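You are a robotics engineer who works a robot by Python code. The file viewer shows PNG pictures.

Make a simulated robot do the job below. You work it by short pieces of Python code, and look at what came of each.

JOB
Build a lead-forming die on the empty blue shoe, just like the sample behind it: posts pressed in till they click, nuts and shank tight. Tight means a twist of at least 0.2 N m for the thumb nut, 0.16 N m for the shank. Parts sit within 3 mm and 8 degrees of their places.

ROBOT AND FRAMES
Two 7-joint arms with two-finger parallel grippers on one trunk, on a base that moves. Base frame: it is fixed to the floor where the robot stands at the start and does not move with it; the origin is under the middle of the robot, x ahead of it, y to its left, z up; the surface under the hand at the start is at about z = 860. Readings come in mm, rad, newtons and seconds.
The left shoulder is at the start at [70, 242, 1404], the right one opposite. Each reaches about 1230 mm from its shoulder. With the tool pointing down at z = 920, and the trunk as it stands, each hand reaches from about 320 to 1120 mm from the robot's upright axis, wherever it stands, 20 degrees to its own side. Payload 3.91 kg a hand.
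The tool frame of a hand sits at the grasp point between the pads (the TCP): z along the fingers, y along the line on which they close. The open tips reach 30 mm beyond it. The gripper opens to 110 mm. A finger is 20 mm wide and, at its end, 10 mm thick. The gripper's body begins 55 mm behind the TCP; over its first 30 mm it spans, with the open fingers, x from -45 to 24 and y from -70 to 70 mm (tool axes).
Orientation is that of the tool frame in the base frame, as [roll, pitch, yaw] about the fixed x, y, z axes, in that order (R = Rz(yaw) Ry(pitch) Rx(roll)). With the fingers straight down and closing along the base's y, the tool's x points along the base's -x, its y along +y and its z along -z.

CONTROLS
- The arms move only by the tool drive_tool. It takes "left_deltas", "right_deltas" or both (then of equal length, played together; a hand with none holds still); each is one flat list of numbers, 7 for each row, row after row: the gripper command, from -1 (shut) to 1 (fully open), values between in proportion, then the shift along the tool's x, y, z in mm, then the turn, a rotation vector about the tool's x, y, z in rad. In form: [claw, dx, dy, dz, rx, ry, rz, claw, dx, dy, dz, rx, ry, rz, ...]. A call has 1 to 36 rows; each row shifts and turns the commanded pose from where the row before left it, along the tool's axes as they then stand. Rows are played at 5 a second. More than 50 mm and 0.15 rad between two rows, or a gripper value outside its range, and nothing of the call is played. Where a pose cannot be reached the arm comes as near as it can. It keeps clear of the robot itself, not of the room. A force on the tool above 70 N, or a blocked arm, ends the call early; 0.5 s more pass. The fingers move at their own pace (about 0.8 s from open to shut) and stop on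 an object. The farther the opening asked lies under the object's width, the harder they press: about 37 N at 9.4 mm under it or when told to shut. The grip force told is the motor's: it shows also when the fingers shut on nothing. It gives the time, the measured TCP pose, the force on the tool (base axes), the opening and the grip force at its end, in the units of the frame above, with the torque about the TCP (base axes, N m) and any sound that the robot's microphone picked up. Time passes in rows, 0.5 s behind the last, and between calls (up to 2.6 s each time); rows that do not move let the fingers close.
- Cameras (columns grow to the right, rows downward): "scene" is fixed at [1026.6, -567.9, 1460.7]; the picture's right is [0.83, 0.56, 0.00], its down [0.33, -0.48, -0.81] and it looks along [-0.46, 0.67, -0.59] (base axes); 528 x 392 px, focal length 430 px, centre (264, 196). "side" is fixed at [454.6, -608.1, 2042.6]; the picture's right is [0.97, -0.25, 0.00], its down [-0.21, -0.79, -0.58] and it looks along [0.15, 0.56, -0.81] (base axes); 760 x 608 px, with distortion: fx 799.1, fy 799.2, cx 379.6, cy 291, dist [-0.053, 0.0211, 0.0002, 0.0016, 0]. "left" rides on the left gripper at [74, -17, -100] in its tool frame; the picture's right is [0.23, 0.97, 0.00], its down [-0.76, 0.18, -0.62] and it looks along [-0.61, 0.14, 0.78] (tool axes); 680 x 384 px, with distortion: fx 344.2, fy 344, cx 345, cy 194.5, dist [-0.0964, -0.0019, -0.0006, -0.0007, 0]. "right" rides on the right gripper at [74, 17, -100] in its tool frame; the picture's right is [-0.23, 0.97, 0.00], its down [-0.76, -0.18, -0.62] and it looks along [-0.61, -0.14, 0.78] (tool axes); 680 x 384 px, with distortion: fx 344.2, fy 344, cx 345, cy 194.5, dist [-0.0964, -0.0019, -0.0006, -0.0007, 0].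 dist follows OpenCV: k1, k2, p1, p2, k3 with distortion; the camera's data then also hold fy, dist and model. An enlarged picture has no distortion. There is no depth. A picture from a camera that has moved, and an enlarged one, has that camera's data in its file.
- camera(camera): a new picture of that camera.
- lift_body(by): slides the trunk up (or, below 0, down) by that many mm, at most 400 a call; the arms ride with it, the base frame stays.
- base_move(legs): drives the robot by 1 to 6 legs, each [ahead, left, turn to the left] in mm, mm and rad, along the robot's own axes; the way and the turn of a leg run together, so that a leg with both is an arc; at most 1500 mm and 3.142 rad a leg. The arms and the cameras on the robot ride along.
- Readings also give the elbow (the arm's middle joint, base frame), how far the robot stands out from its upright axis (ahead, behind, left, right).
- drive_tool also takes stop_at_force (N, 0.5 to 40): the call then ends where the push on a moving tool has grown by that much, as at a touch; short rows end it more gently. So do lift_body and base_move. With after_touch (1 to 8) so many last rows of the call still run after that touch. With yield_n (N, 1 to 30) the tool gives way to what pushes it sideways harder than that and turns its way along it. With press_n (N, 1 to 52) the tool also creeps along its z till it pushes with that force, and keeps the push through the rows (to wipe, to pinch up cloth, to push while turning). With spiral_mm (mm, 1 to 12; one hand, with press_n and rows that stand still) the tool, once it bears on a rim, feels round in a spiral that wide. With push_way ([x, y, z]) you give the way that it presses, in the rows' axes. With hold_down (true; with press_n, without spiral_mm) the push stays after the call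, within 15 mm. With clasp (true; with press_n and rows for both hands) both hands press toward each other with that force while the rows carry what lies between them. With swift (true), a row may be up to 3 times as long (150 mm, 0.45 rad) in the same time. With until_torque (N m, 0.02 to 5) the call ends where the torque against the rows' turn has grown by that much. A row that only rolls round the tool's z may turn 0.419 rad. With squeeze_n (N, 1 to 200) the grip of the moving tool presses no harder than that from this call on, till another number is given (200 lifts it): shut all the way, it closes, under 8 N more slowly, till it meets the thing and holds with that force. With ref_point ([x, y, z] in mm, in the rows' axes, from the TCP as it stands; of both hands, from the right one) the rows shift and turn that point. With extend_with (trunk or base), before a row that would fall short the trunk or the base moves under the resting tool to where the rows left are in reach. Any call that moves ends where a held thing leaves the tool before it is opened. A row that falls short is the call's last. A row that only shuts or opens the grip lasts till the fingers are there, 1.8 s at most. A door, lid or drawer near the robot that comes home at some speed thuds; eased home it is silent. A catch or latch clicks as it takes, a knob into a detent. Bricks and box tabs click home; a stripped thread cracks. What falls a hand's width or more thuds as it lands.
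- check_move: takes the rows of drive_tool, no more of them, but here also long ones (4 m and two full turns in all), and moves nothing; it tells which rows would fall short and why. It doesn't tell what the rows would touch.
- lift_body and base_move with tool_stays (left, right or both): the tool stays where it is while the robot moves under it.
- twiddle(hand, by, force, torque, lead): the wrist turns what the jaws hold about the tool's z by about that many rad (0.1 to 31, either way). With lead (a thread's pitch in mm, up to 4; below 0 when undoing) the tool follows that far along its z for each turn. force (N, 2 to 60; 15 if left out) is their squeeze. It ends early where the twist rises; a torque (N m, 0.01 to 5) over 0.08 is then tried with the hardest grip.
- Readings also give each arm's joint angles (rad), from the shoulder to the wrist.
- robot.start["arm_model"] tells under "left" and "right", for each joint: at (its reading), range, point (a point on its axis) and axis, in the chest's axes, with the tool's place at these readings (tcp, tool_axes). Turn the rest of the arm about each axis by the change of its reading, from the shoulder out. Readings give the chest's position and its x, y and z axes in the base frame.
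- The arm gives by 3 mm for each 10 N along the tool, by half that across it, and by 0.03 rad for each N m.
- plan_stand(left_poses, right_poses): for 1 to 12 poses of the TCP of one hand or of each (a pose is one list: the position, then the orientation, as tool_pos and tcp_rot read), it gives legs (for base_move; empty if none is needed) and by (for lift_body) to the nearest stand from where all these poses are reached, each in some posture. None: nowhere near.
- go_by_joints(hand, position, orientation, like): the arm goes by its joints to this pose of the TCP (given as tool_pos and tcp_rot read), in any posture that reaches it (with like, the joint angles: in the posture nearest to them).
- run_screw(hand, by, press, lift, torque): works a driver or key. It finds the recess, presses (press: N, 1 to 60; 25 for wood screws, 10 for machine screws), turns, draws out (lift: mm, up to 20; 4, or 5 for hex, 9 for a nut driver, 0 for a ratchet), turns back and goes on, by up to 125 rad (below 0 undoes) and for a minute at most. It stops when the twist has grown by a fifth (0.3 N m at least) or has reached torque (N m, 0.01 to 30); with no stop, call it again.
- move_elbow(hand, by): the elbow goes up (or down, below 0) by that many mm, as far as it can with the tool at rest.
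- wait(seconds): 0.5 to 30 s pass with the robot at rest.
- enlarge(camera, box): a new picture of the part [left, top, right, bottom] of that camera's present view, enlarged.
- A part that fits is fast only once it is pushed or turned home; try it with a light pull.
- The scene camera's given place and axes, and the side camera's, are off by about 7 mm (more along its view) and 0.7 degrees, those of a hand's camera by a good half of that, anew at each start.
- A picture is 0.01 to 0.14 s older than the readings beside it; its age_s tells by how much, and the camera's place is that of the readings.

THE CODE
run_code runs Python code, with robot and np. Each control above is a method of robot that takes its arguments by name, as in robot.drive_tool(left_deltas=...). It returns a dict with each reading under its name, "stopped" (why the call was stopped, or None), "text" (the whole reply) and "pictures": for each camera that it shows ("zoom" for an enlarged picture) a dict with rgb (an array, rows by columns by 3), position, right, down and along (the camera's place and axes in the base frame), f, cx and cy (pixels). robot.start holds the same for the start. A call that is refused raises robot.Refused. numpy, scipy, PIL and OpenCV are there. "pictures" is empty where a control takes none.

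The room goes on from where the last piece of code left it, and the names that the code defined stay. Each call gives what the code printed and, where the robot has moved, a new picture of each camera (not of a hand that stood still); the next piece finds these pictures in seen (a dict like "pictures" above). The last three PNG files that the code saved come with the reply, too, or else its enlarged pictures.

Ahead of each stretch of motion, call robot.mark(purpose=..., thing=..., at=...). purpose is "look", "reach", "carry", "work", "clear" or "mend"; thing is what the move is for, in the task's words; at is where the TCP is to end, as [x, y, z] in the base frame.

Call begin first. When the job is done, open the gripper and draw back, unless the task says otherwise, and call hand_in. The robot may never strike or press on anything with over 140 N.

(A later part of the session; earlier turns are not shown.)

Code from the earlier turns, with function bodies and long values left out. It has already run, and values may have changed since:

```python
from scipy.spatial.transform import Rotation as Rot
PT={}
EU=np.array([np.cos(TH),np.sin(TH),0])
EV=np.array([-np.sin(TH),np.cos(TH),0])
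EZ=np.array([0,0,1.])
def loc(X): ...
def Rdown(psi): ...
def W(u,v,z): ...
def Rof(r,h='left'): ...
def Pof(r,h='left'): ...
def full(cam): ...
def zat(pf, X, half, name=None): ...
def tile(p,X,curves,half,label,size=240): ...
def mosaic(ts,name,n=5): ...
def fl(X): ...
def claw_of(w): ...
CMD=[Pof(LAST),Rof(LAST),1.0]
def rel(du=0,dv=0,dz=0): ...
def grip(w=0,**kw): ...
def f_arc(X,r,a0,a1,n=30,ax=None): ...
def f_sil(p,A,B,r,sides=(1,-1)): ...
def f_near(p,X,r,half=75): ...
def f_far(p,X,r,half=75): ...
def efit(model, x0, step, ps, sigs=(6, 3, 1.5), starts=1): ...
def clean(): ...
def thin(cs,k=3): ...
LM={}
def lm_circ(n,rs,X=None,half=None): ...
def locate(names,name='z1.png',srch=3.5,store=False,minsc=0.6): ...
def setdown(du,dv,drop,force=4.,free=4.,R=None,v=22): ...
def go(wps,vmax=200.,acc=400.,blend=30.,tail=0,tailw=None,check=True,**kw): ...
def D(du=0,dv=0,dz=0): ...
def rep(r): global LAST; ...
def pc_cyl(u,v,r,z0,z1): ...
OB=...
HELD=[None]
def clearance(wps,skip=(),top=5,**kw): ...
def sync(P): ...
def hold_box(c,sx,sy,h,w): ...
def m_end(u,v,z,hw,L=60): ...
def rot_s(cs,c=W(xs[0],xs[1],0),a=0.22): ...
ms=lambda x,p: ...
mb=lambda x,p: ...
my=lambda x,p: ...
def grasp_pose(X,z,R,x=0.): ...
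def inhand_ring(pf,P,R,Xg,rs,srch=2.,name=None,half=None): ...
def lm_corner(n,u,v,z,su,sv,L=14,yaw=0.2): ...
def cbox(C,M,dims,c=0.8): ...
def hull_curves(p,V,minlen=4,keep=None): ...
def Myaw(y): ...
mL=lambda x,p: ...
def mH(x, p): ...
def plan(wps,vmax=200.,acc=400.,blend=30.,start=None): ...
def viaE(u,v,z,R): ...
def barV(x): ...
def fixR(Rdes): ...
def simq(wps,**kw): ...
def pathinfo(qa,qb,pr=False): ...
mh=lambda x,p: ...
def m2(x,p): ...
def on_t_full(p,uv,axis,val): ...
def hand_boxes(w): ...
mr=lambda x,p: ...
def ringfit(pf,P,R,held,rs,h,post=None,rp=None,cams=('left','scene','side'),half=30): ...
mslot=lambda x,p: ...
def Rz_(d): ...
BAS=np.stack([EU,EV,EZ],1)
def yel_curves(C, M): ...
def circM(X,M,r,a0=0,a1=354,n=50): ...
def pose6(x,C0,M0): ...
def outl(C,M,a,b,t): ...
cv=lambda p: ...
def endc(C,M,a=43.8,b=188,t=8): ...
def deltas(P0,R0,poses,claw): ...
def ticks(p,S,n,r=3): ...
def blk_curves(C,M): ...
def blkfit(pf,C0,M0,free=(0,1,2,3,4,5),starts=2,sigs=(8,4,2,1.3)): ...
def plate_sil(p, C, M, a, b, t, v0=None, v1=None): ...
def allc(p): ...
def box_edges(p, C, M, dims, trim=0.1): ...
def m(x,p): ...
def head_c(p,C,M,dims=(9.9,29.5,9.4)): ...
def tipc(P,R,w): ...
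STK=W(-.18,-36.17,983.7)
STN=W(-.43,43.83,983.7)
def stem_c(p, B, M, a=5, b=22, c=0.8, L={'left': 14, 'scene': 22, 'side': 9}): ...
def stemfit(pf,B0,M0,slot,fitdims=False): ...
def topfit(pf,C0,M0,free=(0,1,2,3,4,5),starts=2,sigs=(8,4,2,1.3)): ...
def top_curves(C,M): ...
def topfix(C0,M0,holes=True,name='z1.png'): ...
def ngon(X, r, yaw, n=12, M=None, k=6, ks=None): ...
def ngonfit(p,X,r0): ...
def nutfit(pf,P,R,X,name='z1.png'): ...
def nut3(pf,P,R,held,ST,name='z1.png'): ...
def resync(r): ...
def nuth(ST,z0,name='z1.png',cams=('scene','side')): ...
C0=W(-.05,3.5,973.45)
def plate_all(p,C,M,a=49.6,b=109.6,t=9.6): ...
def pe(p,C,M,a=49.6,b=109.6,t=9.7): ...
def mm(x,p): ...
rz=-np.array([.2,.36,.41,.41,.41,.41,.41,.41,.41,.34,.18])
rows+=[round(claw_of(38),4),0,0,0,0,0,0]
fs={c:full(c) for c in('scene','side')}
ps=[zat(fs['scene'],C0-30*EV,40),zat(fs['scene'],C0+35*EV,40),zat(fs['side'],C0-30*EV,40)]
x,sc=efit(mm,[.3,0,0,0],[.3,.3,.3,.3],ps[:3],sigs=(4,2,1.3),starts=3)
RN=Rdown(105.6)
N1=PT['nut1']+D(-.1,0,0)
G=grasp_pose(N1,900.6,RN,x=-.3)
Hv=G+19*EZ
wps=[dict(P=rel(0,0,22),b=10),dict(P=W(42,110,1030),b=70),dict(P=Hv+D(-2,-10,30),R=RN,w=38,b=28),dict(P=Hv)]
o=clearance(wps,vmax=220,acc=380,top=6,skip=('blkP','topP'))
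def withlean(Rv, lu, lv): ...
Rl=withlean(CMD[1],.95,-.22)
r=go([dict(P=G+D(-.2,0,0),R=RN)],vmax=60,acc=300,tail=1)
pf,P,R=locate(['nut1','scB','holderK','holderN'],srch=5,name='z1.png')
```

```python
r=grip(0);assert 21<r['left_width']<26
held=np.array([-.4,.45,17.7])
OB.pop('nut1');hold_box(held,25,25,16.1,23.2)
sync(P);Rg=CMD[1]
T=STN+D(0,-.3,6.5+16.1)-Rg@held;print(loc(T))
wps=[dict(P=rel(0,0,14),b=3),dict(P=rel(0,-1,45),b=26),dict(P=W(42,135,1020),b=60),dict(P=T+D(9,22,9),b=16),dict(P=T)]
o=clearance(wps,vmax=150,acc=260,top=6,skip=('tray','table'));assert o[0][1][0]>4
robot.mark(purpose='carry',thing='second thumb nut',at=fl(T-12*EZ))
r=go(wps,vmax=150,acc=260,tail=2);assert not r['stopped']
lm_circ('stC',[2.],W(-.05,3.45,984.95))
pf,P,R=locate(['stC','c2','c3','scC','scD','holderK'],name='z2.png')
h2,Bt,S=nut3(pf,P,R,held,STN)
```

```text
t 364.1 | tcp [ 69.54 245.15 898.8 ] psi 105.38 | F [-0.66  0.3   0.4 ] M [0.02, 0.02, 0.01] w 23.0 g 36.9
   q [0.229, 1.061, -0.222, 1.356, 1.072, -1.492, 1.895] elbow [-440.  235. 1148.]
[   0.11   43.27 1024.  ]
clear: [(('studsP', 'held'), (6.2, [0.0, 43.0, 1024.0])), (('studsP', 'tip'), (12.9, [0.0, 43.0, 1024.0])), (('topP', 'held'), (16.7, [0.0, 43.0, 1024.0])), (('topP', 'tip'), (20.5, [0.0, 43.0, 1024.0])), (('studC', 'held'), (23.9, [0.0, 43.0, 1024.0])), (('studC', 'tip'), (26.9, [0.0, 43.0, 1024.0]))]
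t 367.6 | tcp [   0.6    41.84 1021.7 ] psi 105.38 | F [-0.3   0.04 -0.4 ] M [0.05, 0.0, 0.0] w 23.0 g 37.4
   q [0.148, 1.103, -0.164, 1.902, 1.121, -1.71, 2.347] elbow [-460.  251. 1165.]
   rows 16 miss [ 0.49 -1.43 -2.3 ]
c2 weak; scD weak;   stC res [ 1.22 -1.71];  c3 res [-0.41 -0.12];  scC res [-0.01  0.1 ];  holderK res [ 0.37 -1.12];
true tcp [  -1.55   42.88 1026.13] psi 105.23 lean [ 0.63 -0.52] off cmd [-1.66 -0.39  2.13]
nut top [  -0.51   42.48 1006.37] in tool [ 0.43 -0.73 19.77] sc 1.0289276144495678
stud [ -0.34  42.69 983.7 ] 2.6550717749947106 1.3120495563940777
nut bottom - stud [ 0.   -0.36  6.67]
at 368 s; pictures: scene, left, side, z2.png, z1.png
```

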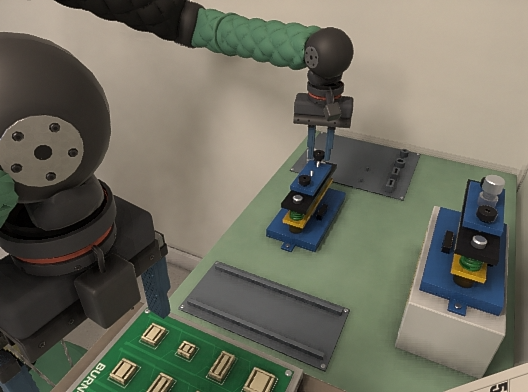

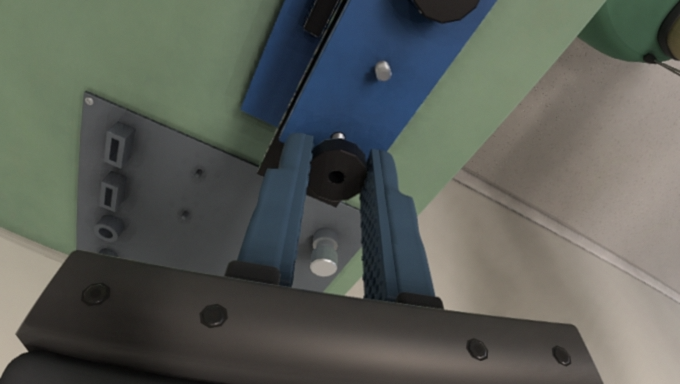

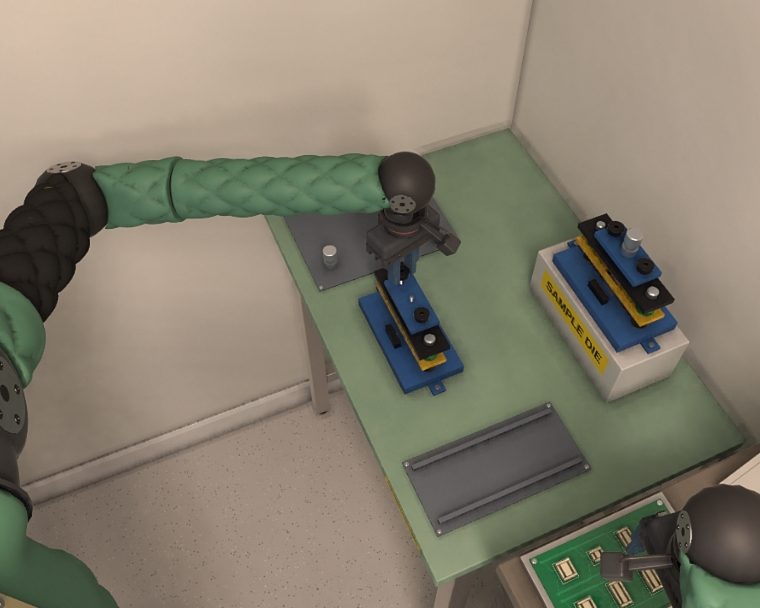

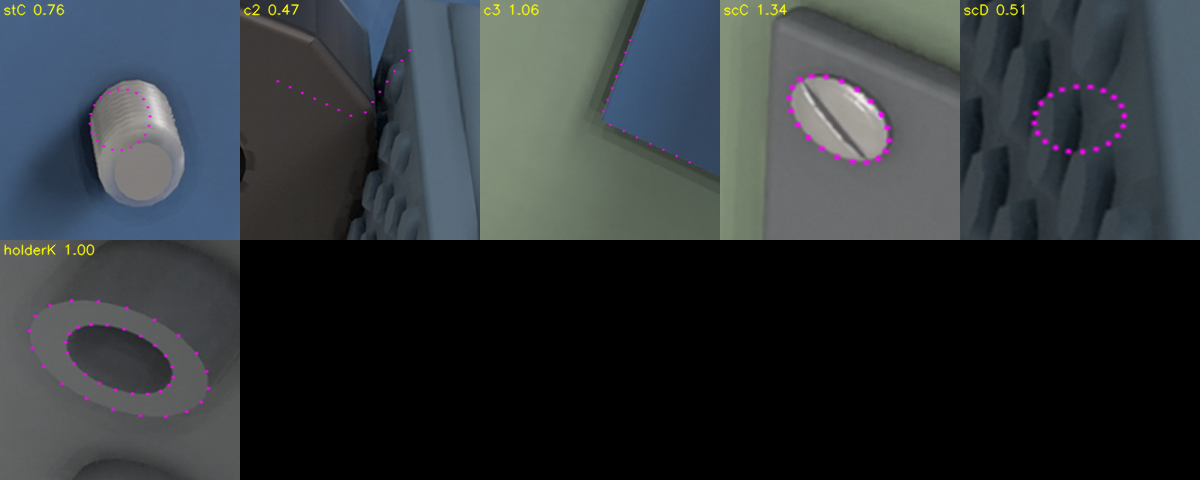

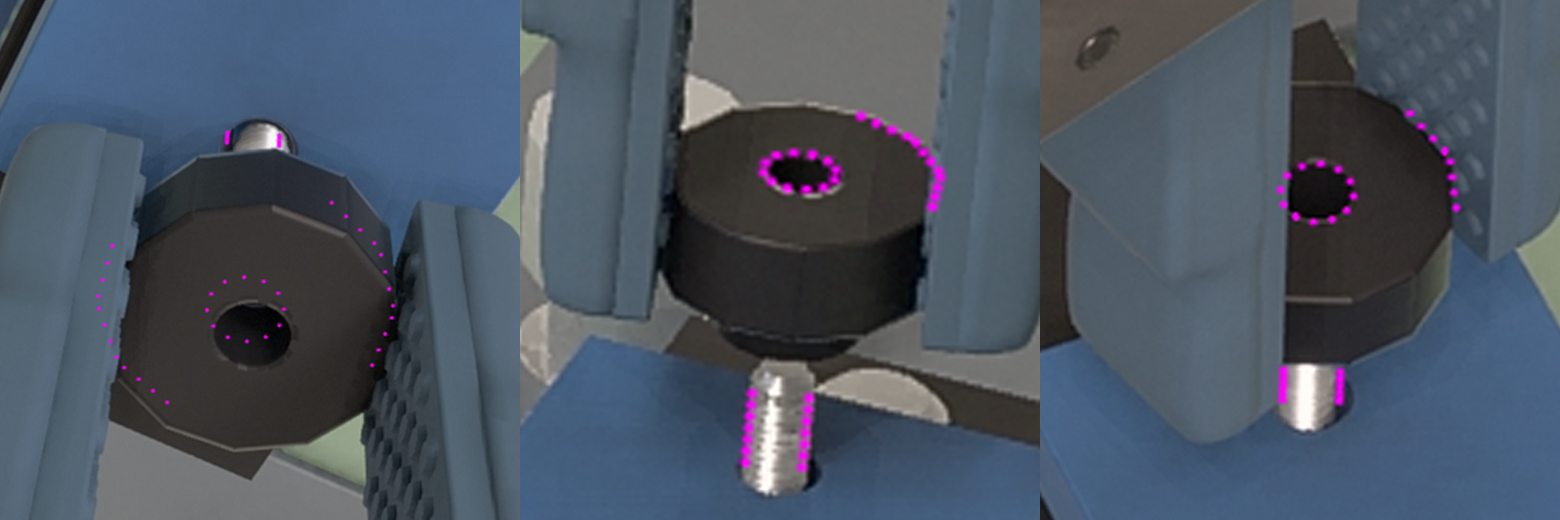

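```python
pf,P,R=locate(['stC','c3','scC','holderK'],name='z2.png',srch=6)
def nut3(pf,P,R,held,ST,name='z1.png'):
    X=P+R@held;ps=[zat(pf if c=='left' else full(c),X-12*EZ,26) for c in('left','scene','side')]
    M=np.stack([-R[:,1],-R[:,0],-R[:,2]],1)
    def m(x,p):
        T=X+D(*x[:3]);o=[f_arc(T,3.35,0,350,36)]
        return o+ngon(T-.4*EZ,12.56,-1.,M=M,ks={'left':[2,3,4,8,9,10],'scene':[2,3,4],'side':[2,3]}[p['cam']],k=10)
    x,sc=efit(m,[0,0,0],[.4,.4,.4],ps,sigs=(6,3,1.5),starts=3);T=X+D(*x[:3]);print('nut top',loc(T),'in tool',R.T@(T-P),'sc',sc)
    def ms(y,p):
        S=ST+D(y[0],y[1],0);a,b={'left':(8.5,10),'scene':(2.5,9.5),'side':(6,9.5)}[p['cam']];return f_sil(p,S-a*EZ,S-b*EZ,3.)
    y,sc=efit(ms,[0,0],[.3,.3],ps,sigs=(4,2,1.3));S=ST+D(y[0],y[1],0);print('stud',loc(S),sc)
    Bt=T+16*R[:,2];print('nut bottom - stud',loc(Bt)-loc(S),'- model',loc(Bt)-loc(ST))
    mosaic([tile(p,X-12*EZ,thin(m(x,p)+ms(y,p),3),24,'',520) for p in ps],name);clean();return R.T@(T-P),Bt,S
h2,Bt,S=nut3(pf,P,R,held,STN)
```

```text
stC res [ 1.38 -2.16];  c3 res [-0.12  0.04];  scC res [-0.02  0.1 ];  holderK res [ 0.41 -1.67];
true tcp [  -1.26   43.53 1025.43] psi 105.23 lean [ 0.65 -0.56] off cmd [-1.37  0.26  1.43]
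nut top [  -2.42   46.29 1004.02] in tool [-3.23  0.57 21.37] sc 0.854675226105913
stud [ -0.49  43.46 983.7 ] 1.3577827899024981
nut bottom - stud [-1.75  2.68  4.32] - model [-1.81  2.3   4.32]
at 368 s; pictures: z2.png, z1.png
```

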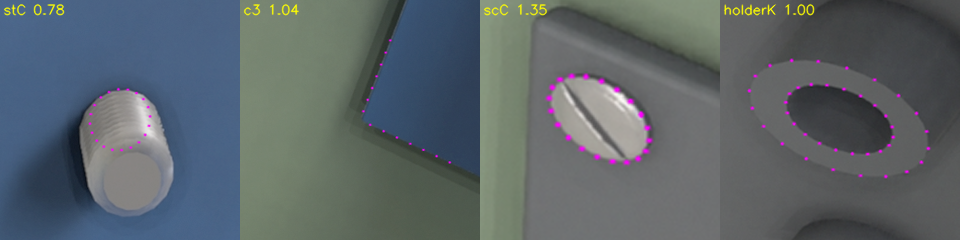

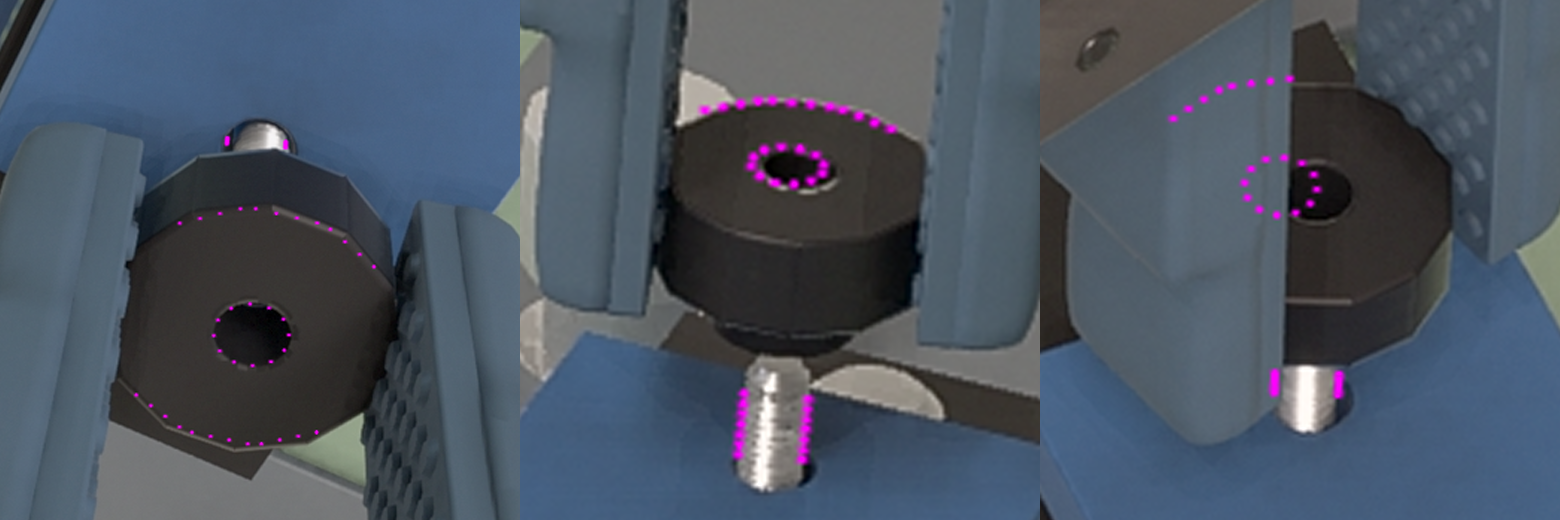

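```python
LM['stC']=(lambda p:[f_arc(PT['stC'],1.95,0,354,40),f_far(p,PT['stC']-1.2*EZ,3,80),f_near(p,PT['stC']-11.5*EZ,3,80)]+f_sil(p,PT['stC']-2*EZ,PT['stC']-11*EZ,3),10)
pf,P,R=locate(['stC','c3','scC','holderK'],name='z2.png',srch=5)
h2,Bt,S=nut3(pf,P,R,held,STN)
```

```text
stC res [-0.2 -0.2];  c3 res [ 0.39 -0.29];  scC res [-0.06  0.1 ];  holderK res [ 0.78 -0.09];
true tcp [   0.34   41.85 1024.73] psi 105.40 lean [0.31 0.01] off cmd [ 0.23 -1.41  0.73]
nut top [  -0.3    43.01 1006.02] in tool [-1.31  0.4  18.71] sc 1.188935978305638
stud [  0.11  41.54 983.7 ] 1.3345347281340112
nut bottom - stud [-0.32  1.47  6.32] - model [ 0.21 -0.81  6.32]
at 368 s; pictures: z2.png, z1.png
```

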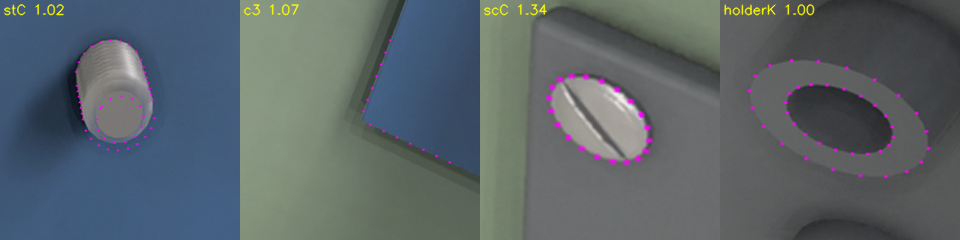

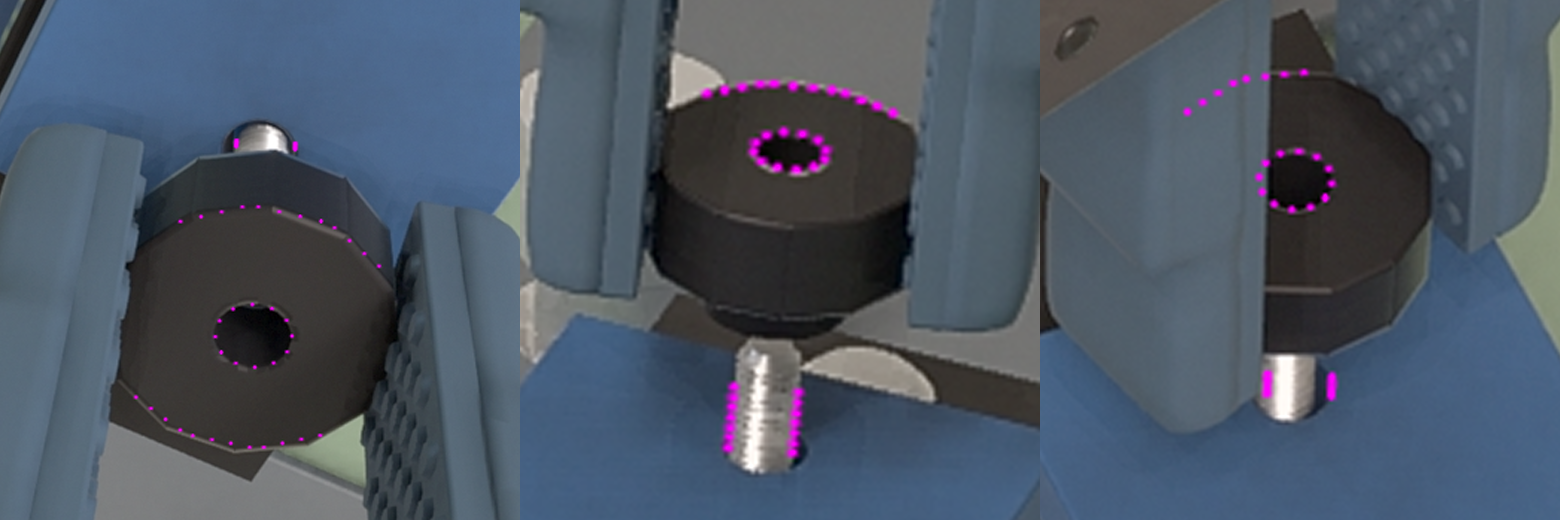

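```python
held=np.array([-1.1,.4,18.5])
z0=Pof(LAST)[2]
r=setdown(-.35,.65,15.5,force=3,free=2.5,v=10)
print('travel',z0-Pof(r)[2])
pf,P,R=locate(['stC','c3','scC','holderK'],name=None,srch=5)
h2,Bt,S=nut3(pf,P,R,held,STN)
```

```text
t 369.6 | tcp [  -1.46   42.94 1011.3 ] psi 105.55 | F [ 1.97 -1.8  -0.6 ] M [0.01, -0.07, -0.01] w 23.0 g 37.1
   q [0.133, 1.098, -0.166, 1.897, 1.108, -1.689, 2.342] elbow [-464.  253. 1159.]
   >> ["stopped in row 7 (left hand): the force on the tool changed by as much as was asked; the commanded pose now lies on the row's line, as far along as the tool got"]
   rows 7 miss [-1.22 -0.97 -0.  ]
travel 10.400000000000091
  stC res [-0.34 -0.24];  c3 res [ 0.46 -0.33];  scC res [-0.05  0.11];  holderK res [ 0.69 -0.19];
true tcp [  -0.27   42.49 1012.89] psi 105.44 lean [ 0.47 -0.13] off cmd [-0.03 -1.43  1.59]
nut top [ -1.04  43.91 993.66] in tool [-1.66  0.51 19.21] sc 1.1496731006440533
stud [ -0.47  43.91 983.7 ] 0.5503180606806661
nut bottom - stud [-0.44 -0.04 -6.04] - model [-0.48  0.04 -6.04]
at 370 s; pictures: scene, left, side, z1.png
```

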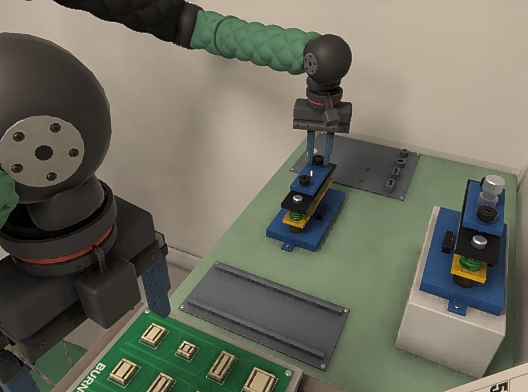

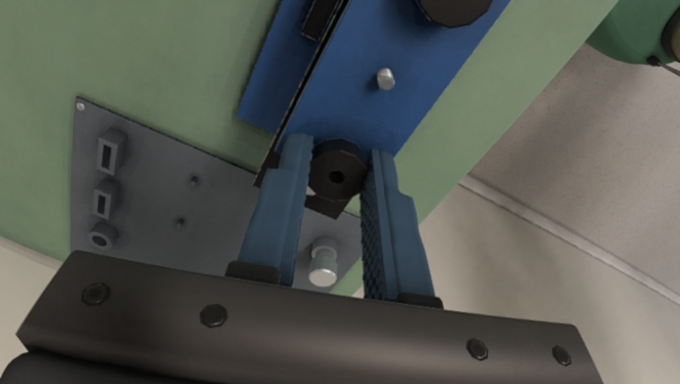

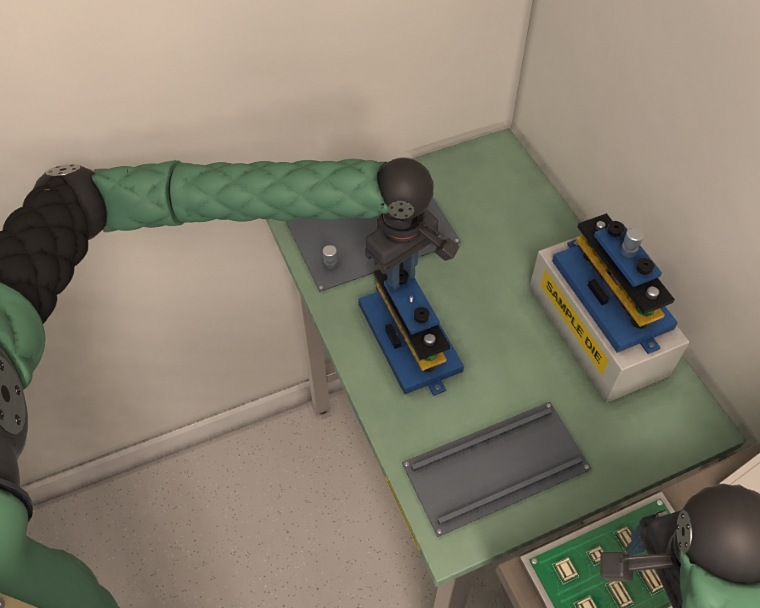

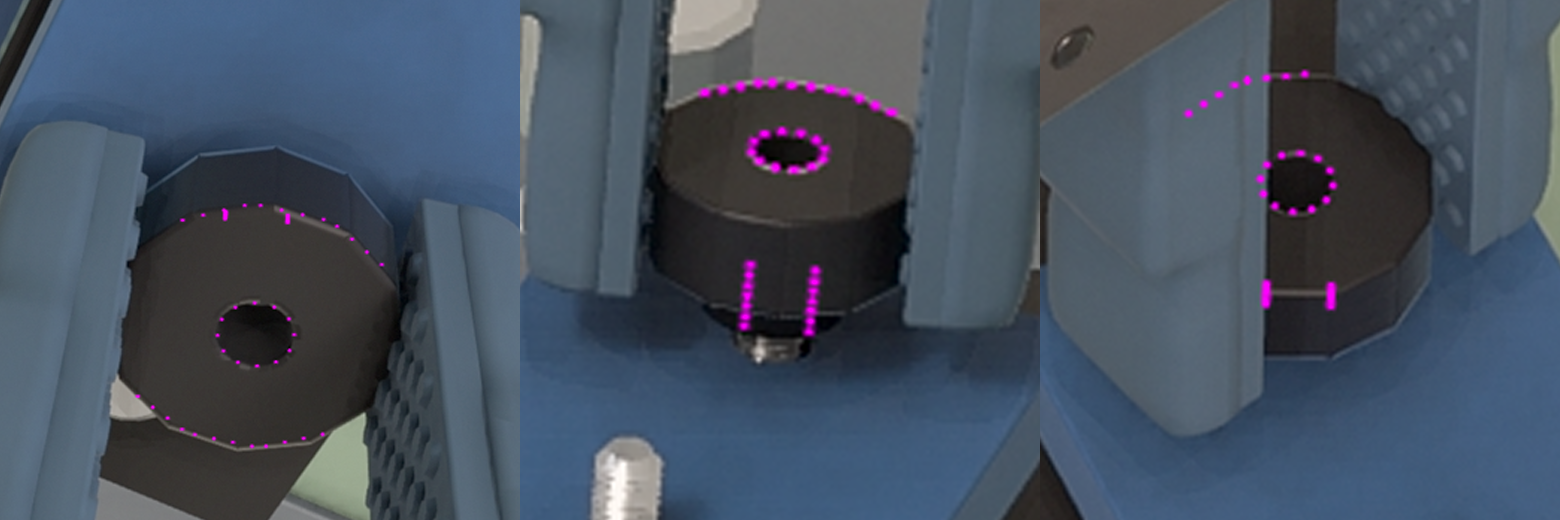

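```python
robot.mark(purpose='work',thing='second thumb nut',at=fl(rel(0,0,-4)))
r=robot.twiddle(hand='left',by=31.,lead=1.0,force=15,torque=0.3);rep(r);print(r['stopped'])
NT,yw=nuth(STN,989.5)
```

```text
t 429.1 | tcp [  -1.96   43.01 1007.6 ] psi 174.54 | F [ 0.14 -1.13  0.2 ] M [-0.01, 0.02, -0.02] w 37.3 g 0.1
   q [0.426, 1.332, -0.651, 1.888, 1.293, -1.433, -2.641] elbow [-440.  289. 1279.]
   >> ['fingers rolled: 20.769', 'strokes: 7']
None
nut top [ -1.38  45.47 989.19] yaw 19.104908792229104 0.5254584078606556
at 429 s; pictures: scene, left, side, z1.png
```

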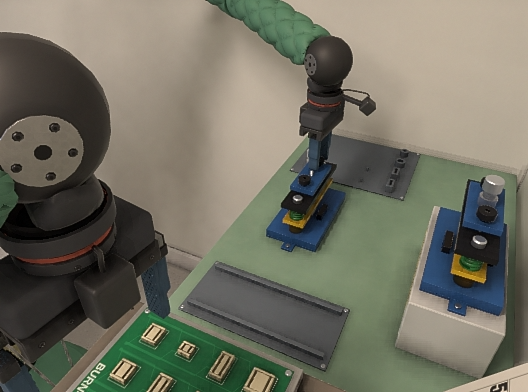

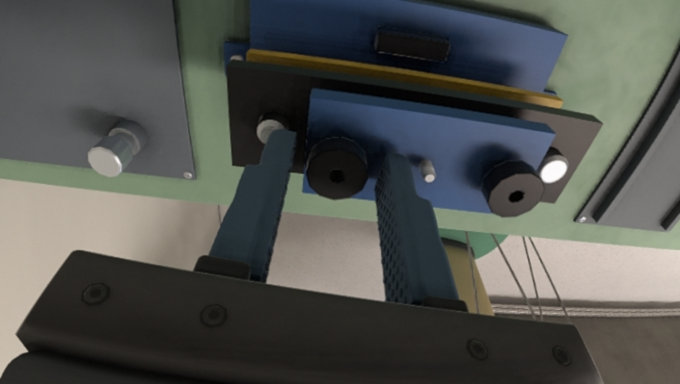

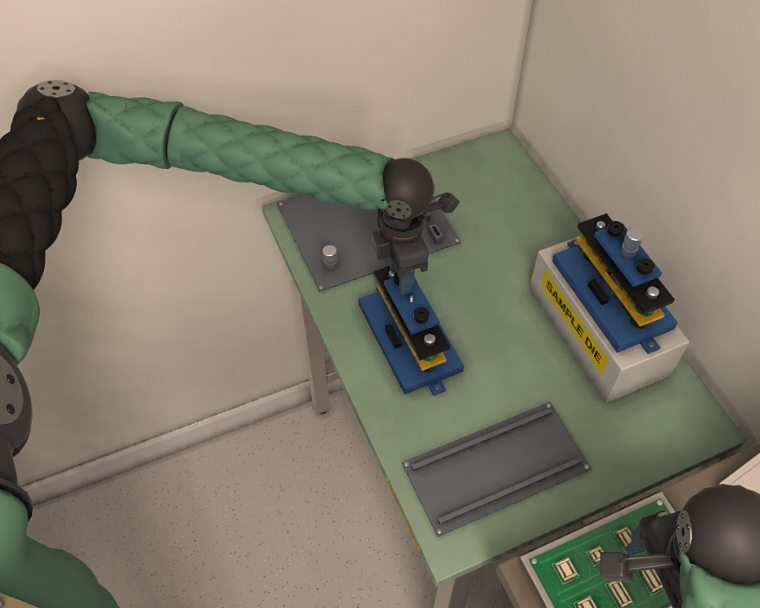

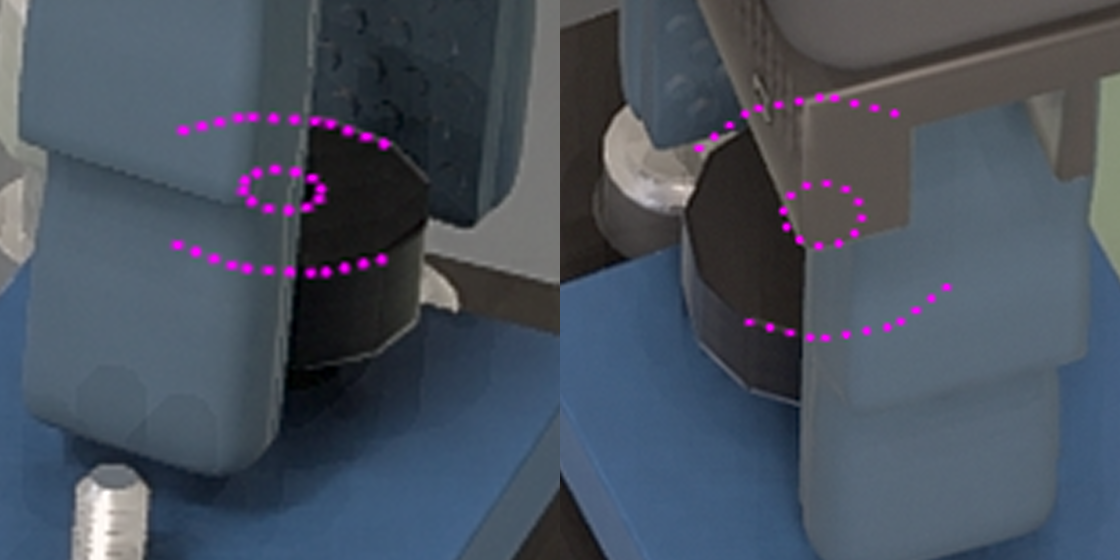

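```python
r=robot.twiddle(hand='left',by=9.,lead=1.0,force=15,torque=0.3);rep(r);print(r['stopped'])
NT,yw=nuth(STN,989.5)
```

```text
t 467.4 | tcp [  -0.02   43.85 1005.1 ] psi 198.43 | F [ 0.25 -0.34 -0.5 ] M [-0.01, 0.01, -0.01] w 37.0 g 0.0
   q [0.41, 1.323, -0.628, 1.88, 1.306, -1.443, -2.236] elbow [-441.  289. 1274.]
   >> ['fingers rolled: 9.006', 'strokes: 4']
None
nut top [ -1.2   43.07 990.03] yaw 2.300360652426221 0.5851454083377773
at 467 s; pictures: scene, left, side, z1.png
```

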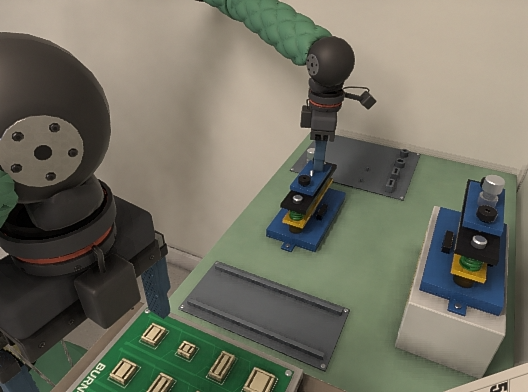

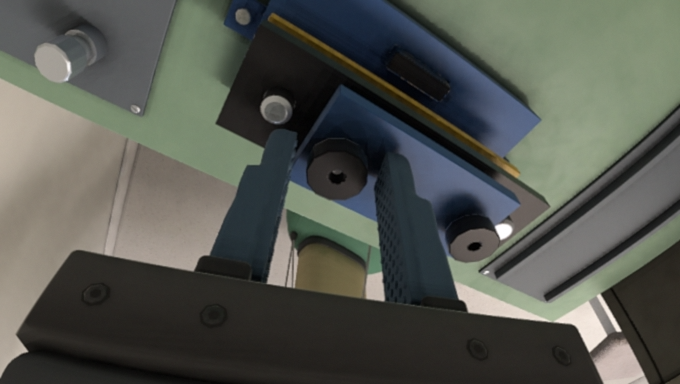

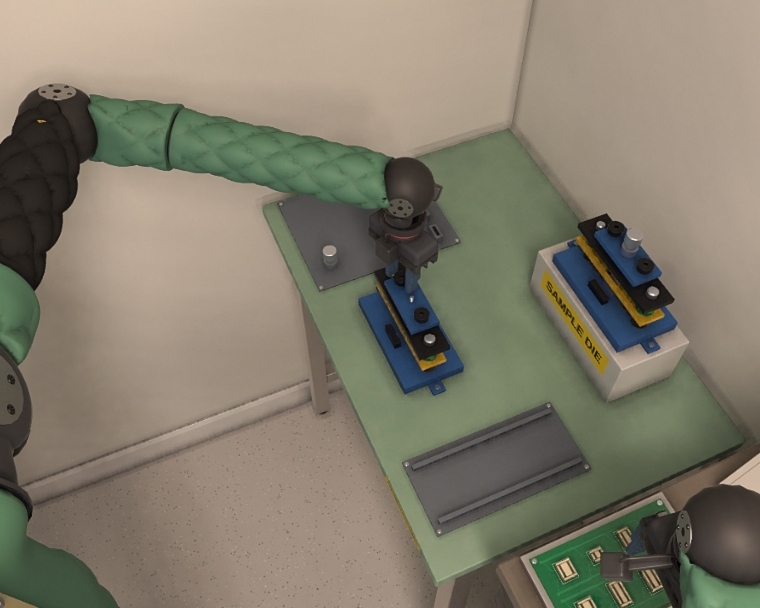

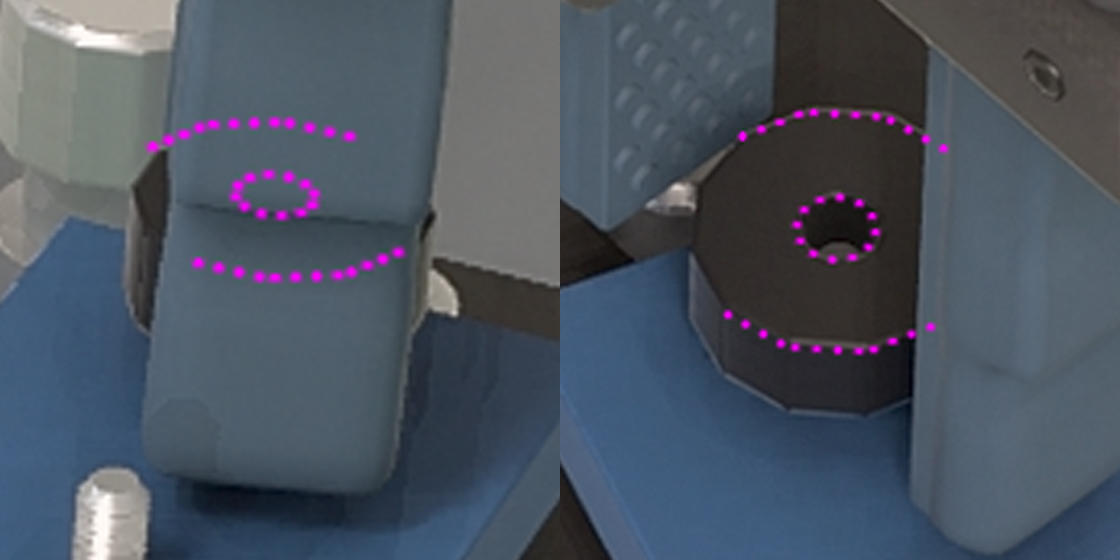

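```python
NK,yw=nuth(STK,989.5,name='z2.png')
PT['nK']=NK;LM['nK']=(lambda p:[f_arc(PT['nK'],3.35,0,354,40)]+ngon(PT['nK']-.4*EZ,12.56,yw,k=6),15)
pf,P,R=locate(['postNt','nK','scD','barB'],name='z3.png',srch=6)
X=W(-.55,43.75,989.3)
ps=[zat(pf,X-6*EZ,24),zat(full('side'),X-8*EZ,26)]
def m(x,p):
    T=X+D(*x[:3]);ks=range(12) if p['cam']=='left' else [3,4,5,6,7,8]
    return [f_arc(T,3.35,0,350,36)]+ngon(T-.4*EZ,12.56,x[3],ks=ks,k=8)
best=None
for y in(0,10,20):
    x,sc=efit(m,[0,0,0,y],[.4,.4,.5,4],ps,sigs=(5,2.5,1.3))
    if best is None or sc>best[1]: best=(x,sc)
x,sc=best;print('nut N top',loc(X+D(*x[:3])),x[3],sc,'in tool',R.T@(X+D(*x[:3])-P))
C0=W(-.05,3.5,973.45);M0=Rz_(0)@BAS
ts=[tile(p,X-6*EZ,thin(m(x,p),3),24,'',520) for p in ps]
p=zat(pf,C0+20*EU,45);ts.append(tile(p,C0+20*EU,thin(plate_all(p,C0,M0),3),44,'',520))
mosaic(ts,'z1.png');clean()
```

```text
nut top [ -0.84 -36.71 989.68] yaw 16.55503003977456 1.110116553822587
  postNt res [-0.13 -0.08];  nK res [ 0.2  -0.11];  scD res [0.02 0.  ];  barB res [-0.26  0.17];
true tcp [   0.19   44.2  1007.04] psi 198.47 lean [-0.69 -0.92] off cmd [ 0.43  0.28 -4.26]
nut N top [ -0.64  43.27 989.5 ] 30.612353292688812 1.025633621152447 in tool [-0.79  0.41 17.56]
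at 467 s; pictures: z2.png, z3.png, z1.png
```

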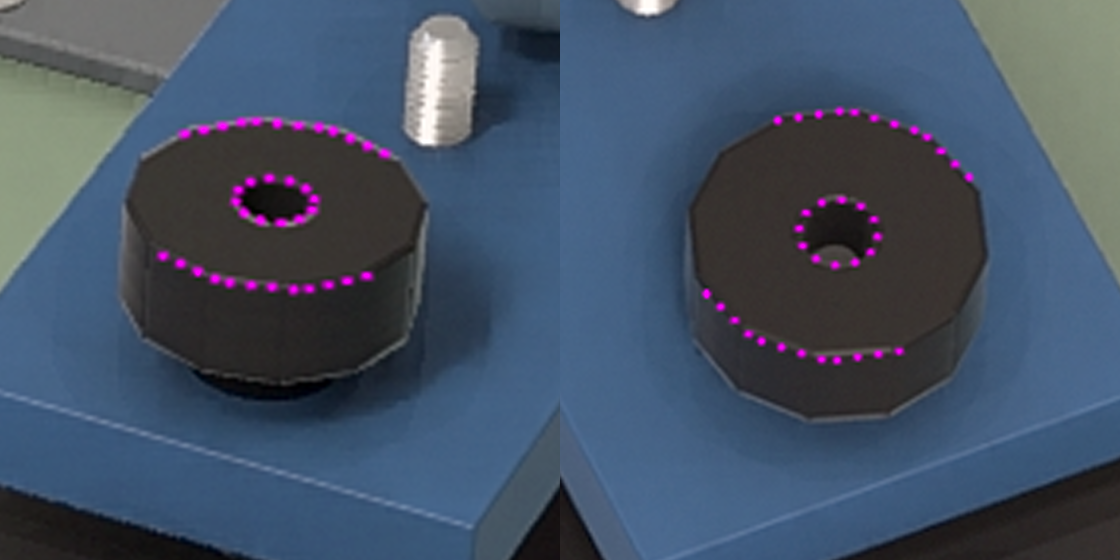

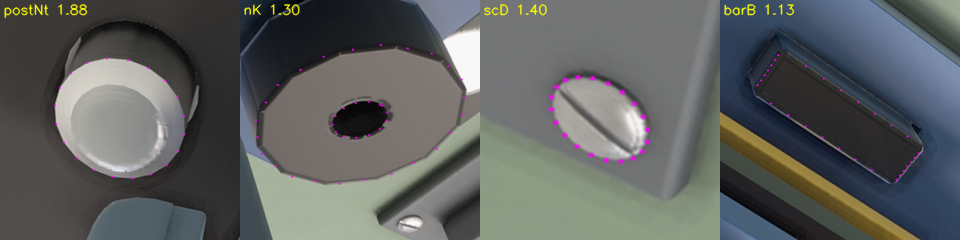

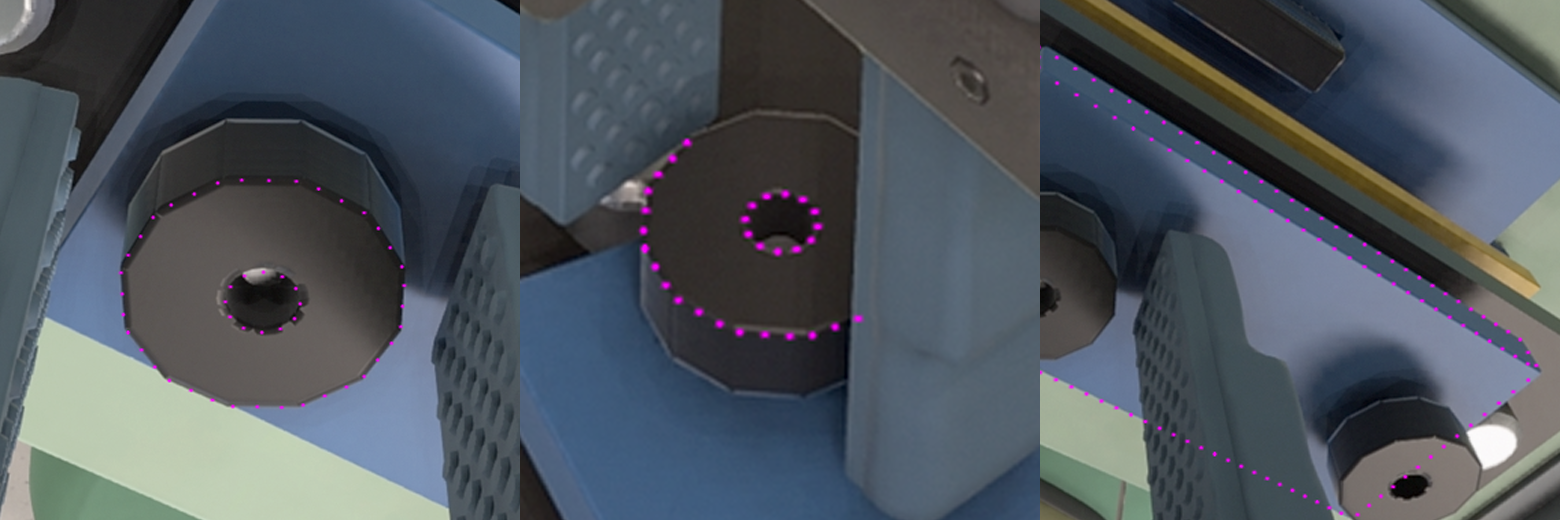

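```python
r=robot.twiddle(hand='left',by=3.,lead=1.0,force=25,torque=0.3);rep(r);print(r['stopped'])
def nutN():
    global pf,P,R
    pf,P,R=locate(['postNt','postKt','nK','stC','scC','scD','barA','barB','c2','c3'],name='z3.png',srch=6)
    X=W(-.6,43.4,989.4)
    ps=[zat(pf,X-6*EZ,24)]+[zat(full(c),X-8*EZ,26) for c in('side','scene')]
    def m(x,p):
        T=X+D(*x[:3]);return [f_arc(T,3.35,0,350,36)]+ngon(T-.4*EZ,12.56,x[3],k=8)
    best=None
    for y in(0,10,20):
        x,sc=efit(m,[0,0,0,y],[.4,.4,.5,4],ps,sigs=(5,2.5,1.3))
        if best is None or sc>best[1]: best=(x,sc)
    x,sc=best;print('nut N top',loc(X+D(*x[:3])),x[3]%30,sc,'in tool',R.T@(X+D(*x[:3])-P))
    mosaic([tile(p,X-6*EZ,thin(m(x,p),3),24,'',520) for p in ps],'z1.png');clean()
nutN()
```

```text
t 486.9 | tcp [  -0.26   42.16 1007.  ] psi -73.45 | F [ 0.89 -0.13 -0.1 ] M [0.01, -0.01, -0.02] w 37.4 g 0.0
   q [0.339, 1.297, -0.534, 1.887, 1.272, -1.477, -0.702] elbow [-445.  287. 1258.]
   >> ['fingers rolled: 0.367', 'strokes: 2', 'stopped: the twist at the wrist rose to the torque asked for']
the twist at the wrist rose to the torque asked for
scD out; c2 out;   postNt res [ 0.11 -0.17];  postKt res [-0.08 -2.3 ];  nK res [0.32 0.66];  stC res [-0.05  0.2 ];  scC res [-0.02  0.01];  barA res [-0.49 -0.34];  barB res [-1.74  3.33];  c3 res [ 0.44 -0.35];
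true tcp [  -1.04   42.96 1006.77] psi -73.51 lean [-0.26 -0.45] off cmd [-0.8  -0.95 -4.53]
nut N top [ -0.71  43.63 989.5 ] 23.558172016828898 1.0615397820272008 in tool [ 0.65  0.62 17.26]
at 487 s; pictures: scene, left, side, z3.png, z1.png
```

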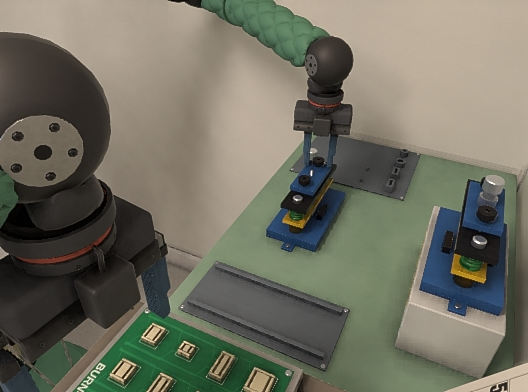

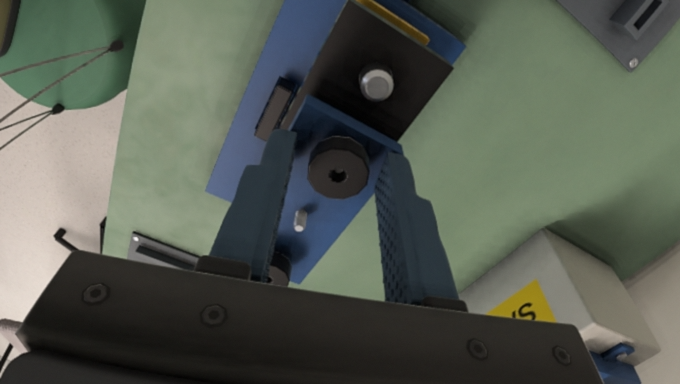

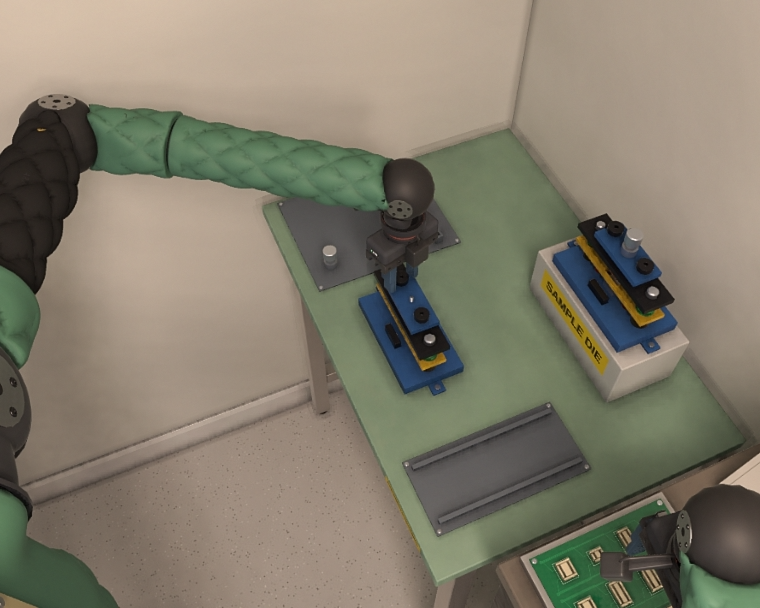

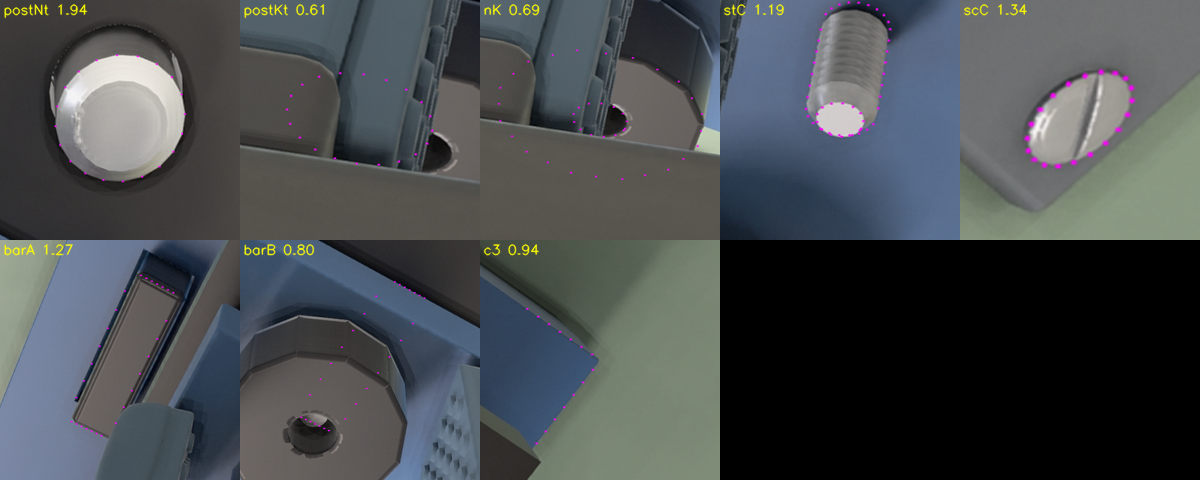

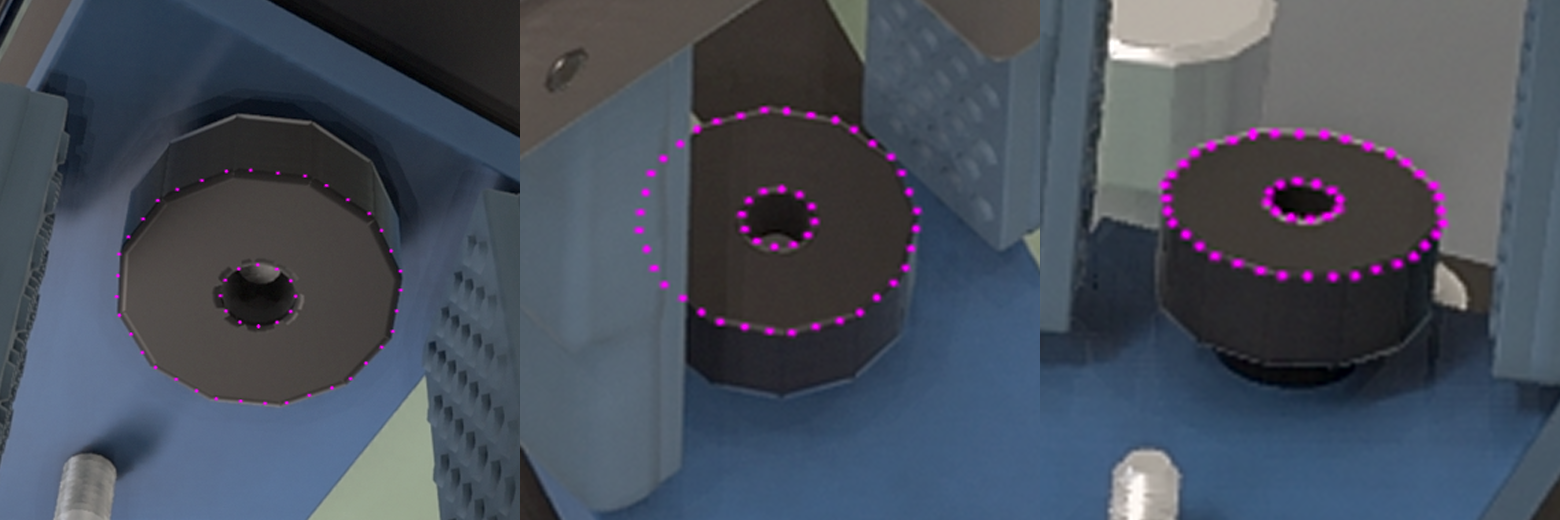

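```python
pf,P,R=locate(['postNt','stC','scC','barA','c3'],name=None,srch=6)
Rm=Rof(LAST);print('reading lean',np.degrees([Rm[:,2]@EU,Rm[:,2]@EV]))
Rc=Rot.from_matrix([Rm,R]).mean().as_matrix()
CMD[:]=[P.copy(),Rc,claw_of(37.4)]
OB['nutN']=pc_cyl(-.65,43.5,13,973.5,989.6)
RK=Rdown(-73.5)
G=grasp_pose(W(-.7,-36.45,989.6),1008.,RK,x=-.3);print(loc(G))
wps=[dict(P=rel(0,0,22),b=10),dict(P=G+21*EZ,R=RK,b=10),dict(P=G)]
o=clearance(wps,vmax=140,acc=350,top=5,skip=('blkP','topP'));assert o[0][1][0]>3
robot.mark(purpose='reach',thing='first thumb nut',at=fl(G))
r=go(wps,vmax=140,acc=350,tail=1);assert not r['stopped']
PT['nN']=W(-.68,43.5,989.5)
pf,P,R=locate(['stC','nK','barA','postKt','c1','c4'],name='z1.png',srch=5)
print('nut in tool',R.T@(PT['nK']-P))
```

```text
postNt res [ 0.14 -0.06];  stC res [-0.03  0.24];  scC res [-0.03  0.01];  barA res [-0.53 -0.28];  c3 res [ 0.45 -0.27];
true tcp [  -1.02   43.11 1006.85] psi -73.53 lean [-0.28 -0.48] off cmd [-0.78 -0.81 -4.45]
reading lean [-0.4 -0.6]
[  -1.14  -36.27 1008.  ]
clear: [(('studsP', 'held'), (0.0, [-1.0, 43.0, 1014.0])), (('nutK', 'tip'), (0.0, [-1.0, -36.0, 1018.0])), (('nutK', 'held'), (0.0, [-1.0, -35.0, 1022.0])), (('nutN', 'tip'), (0.0, [-1.0, 43.0, 1014.0])), (('nutN', 'held'), (0.0, [-1.0, 43.0, 1014.0]))]
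Traceback (most recent call last):
  File "code167", line 9, in <module>
    o=clearance(wps,vmax=140,acc=350,top=5,skip=('blkP','topP'));assert o[0][1][0]>3
                                                                        ^^^^^^^^^^^^
AssertionError
at 487 s; pictures: 1228_zoom.png, 1229_zoom.png, 1230_zoom.png
```

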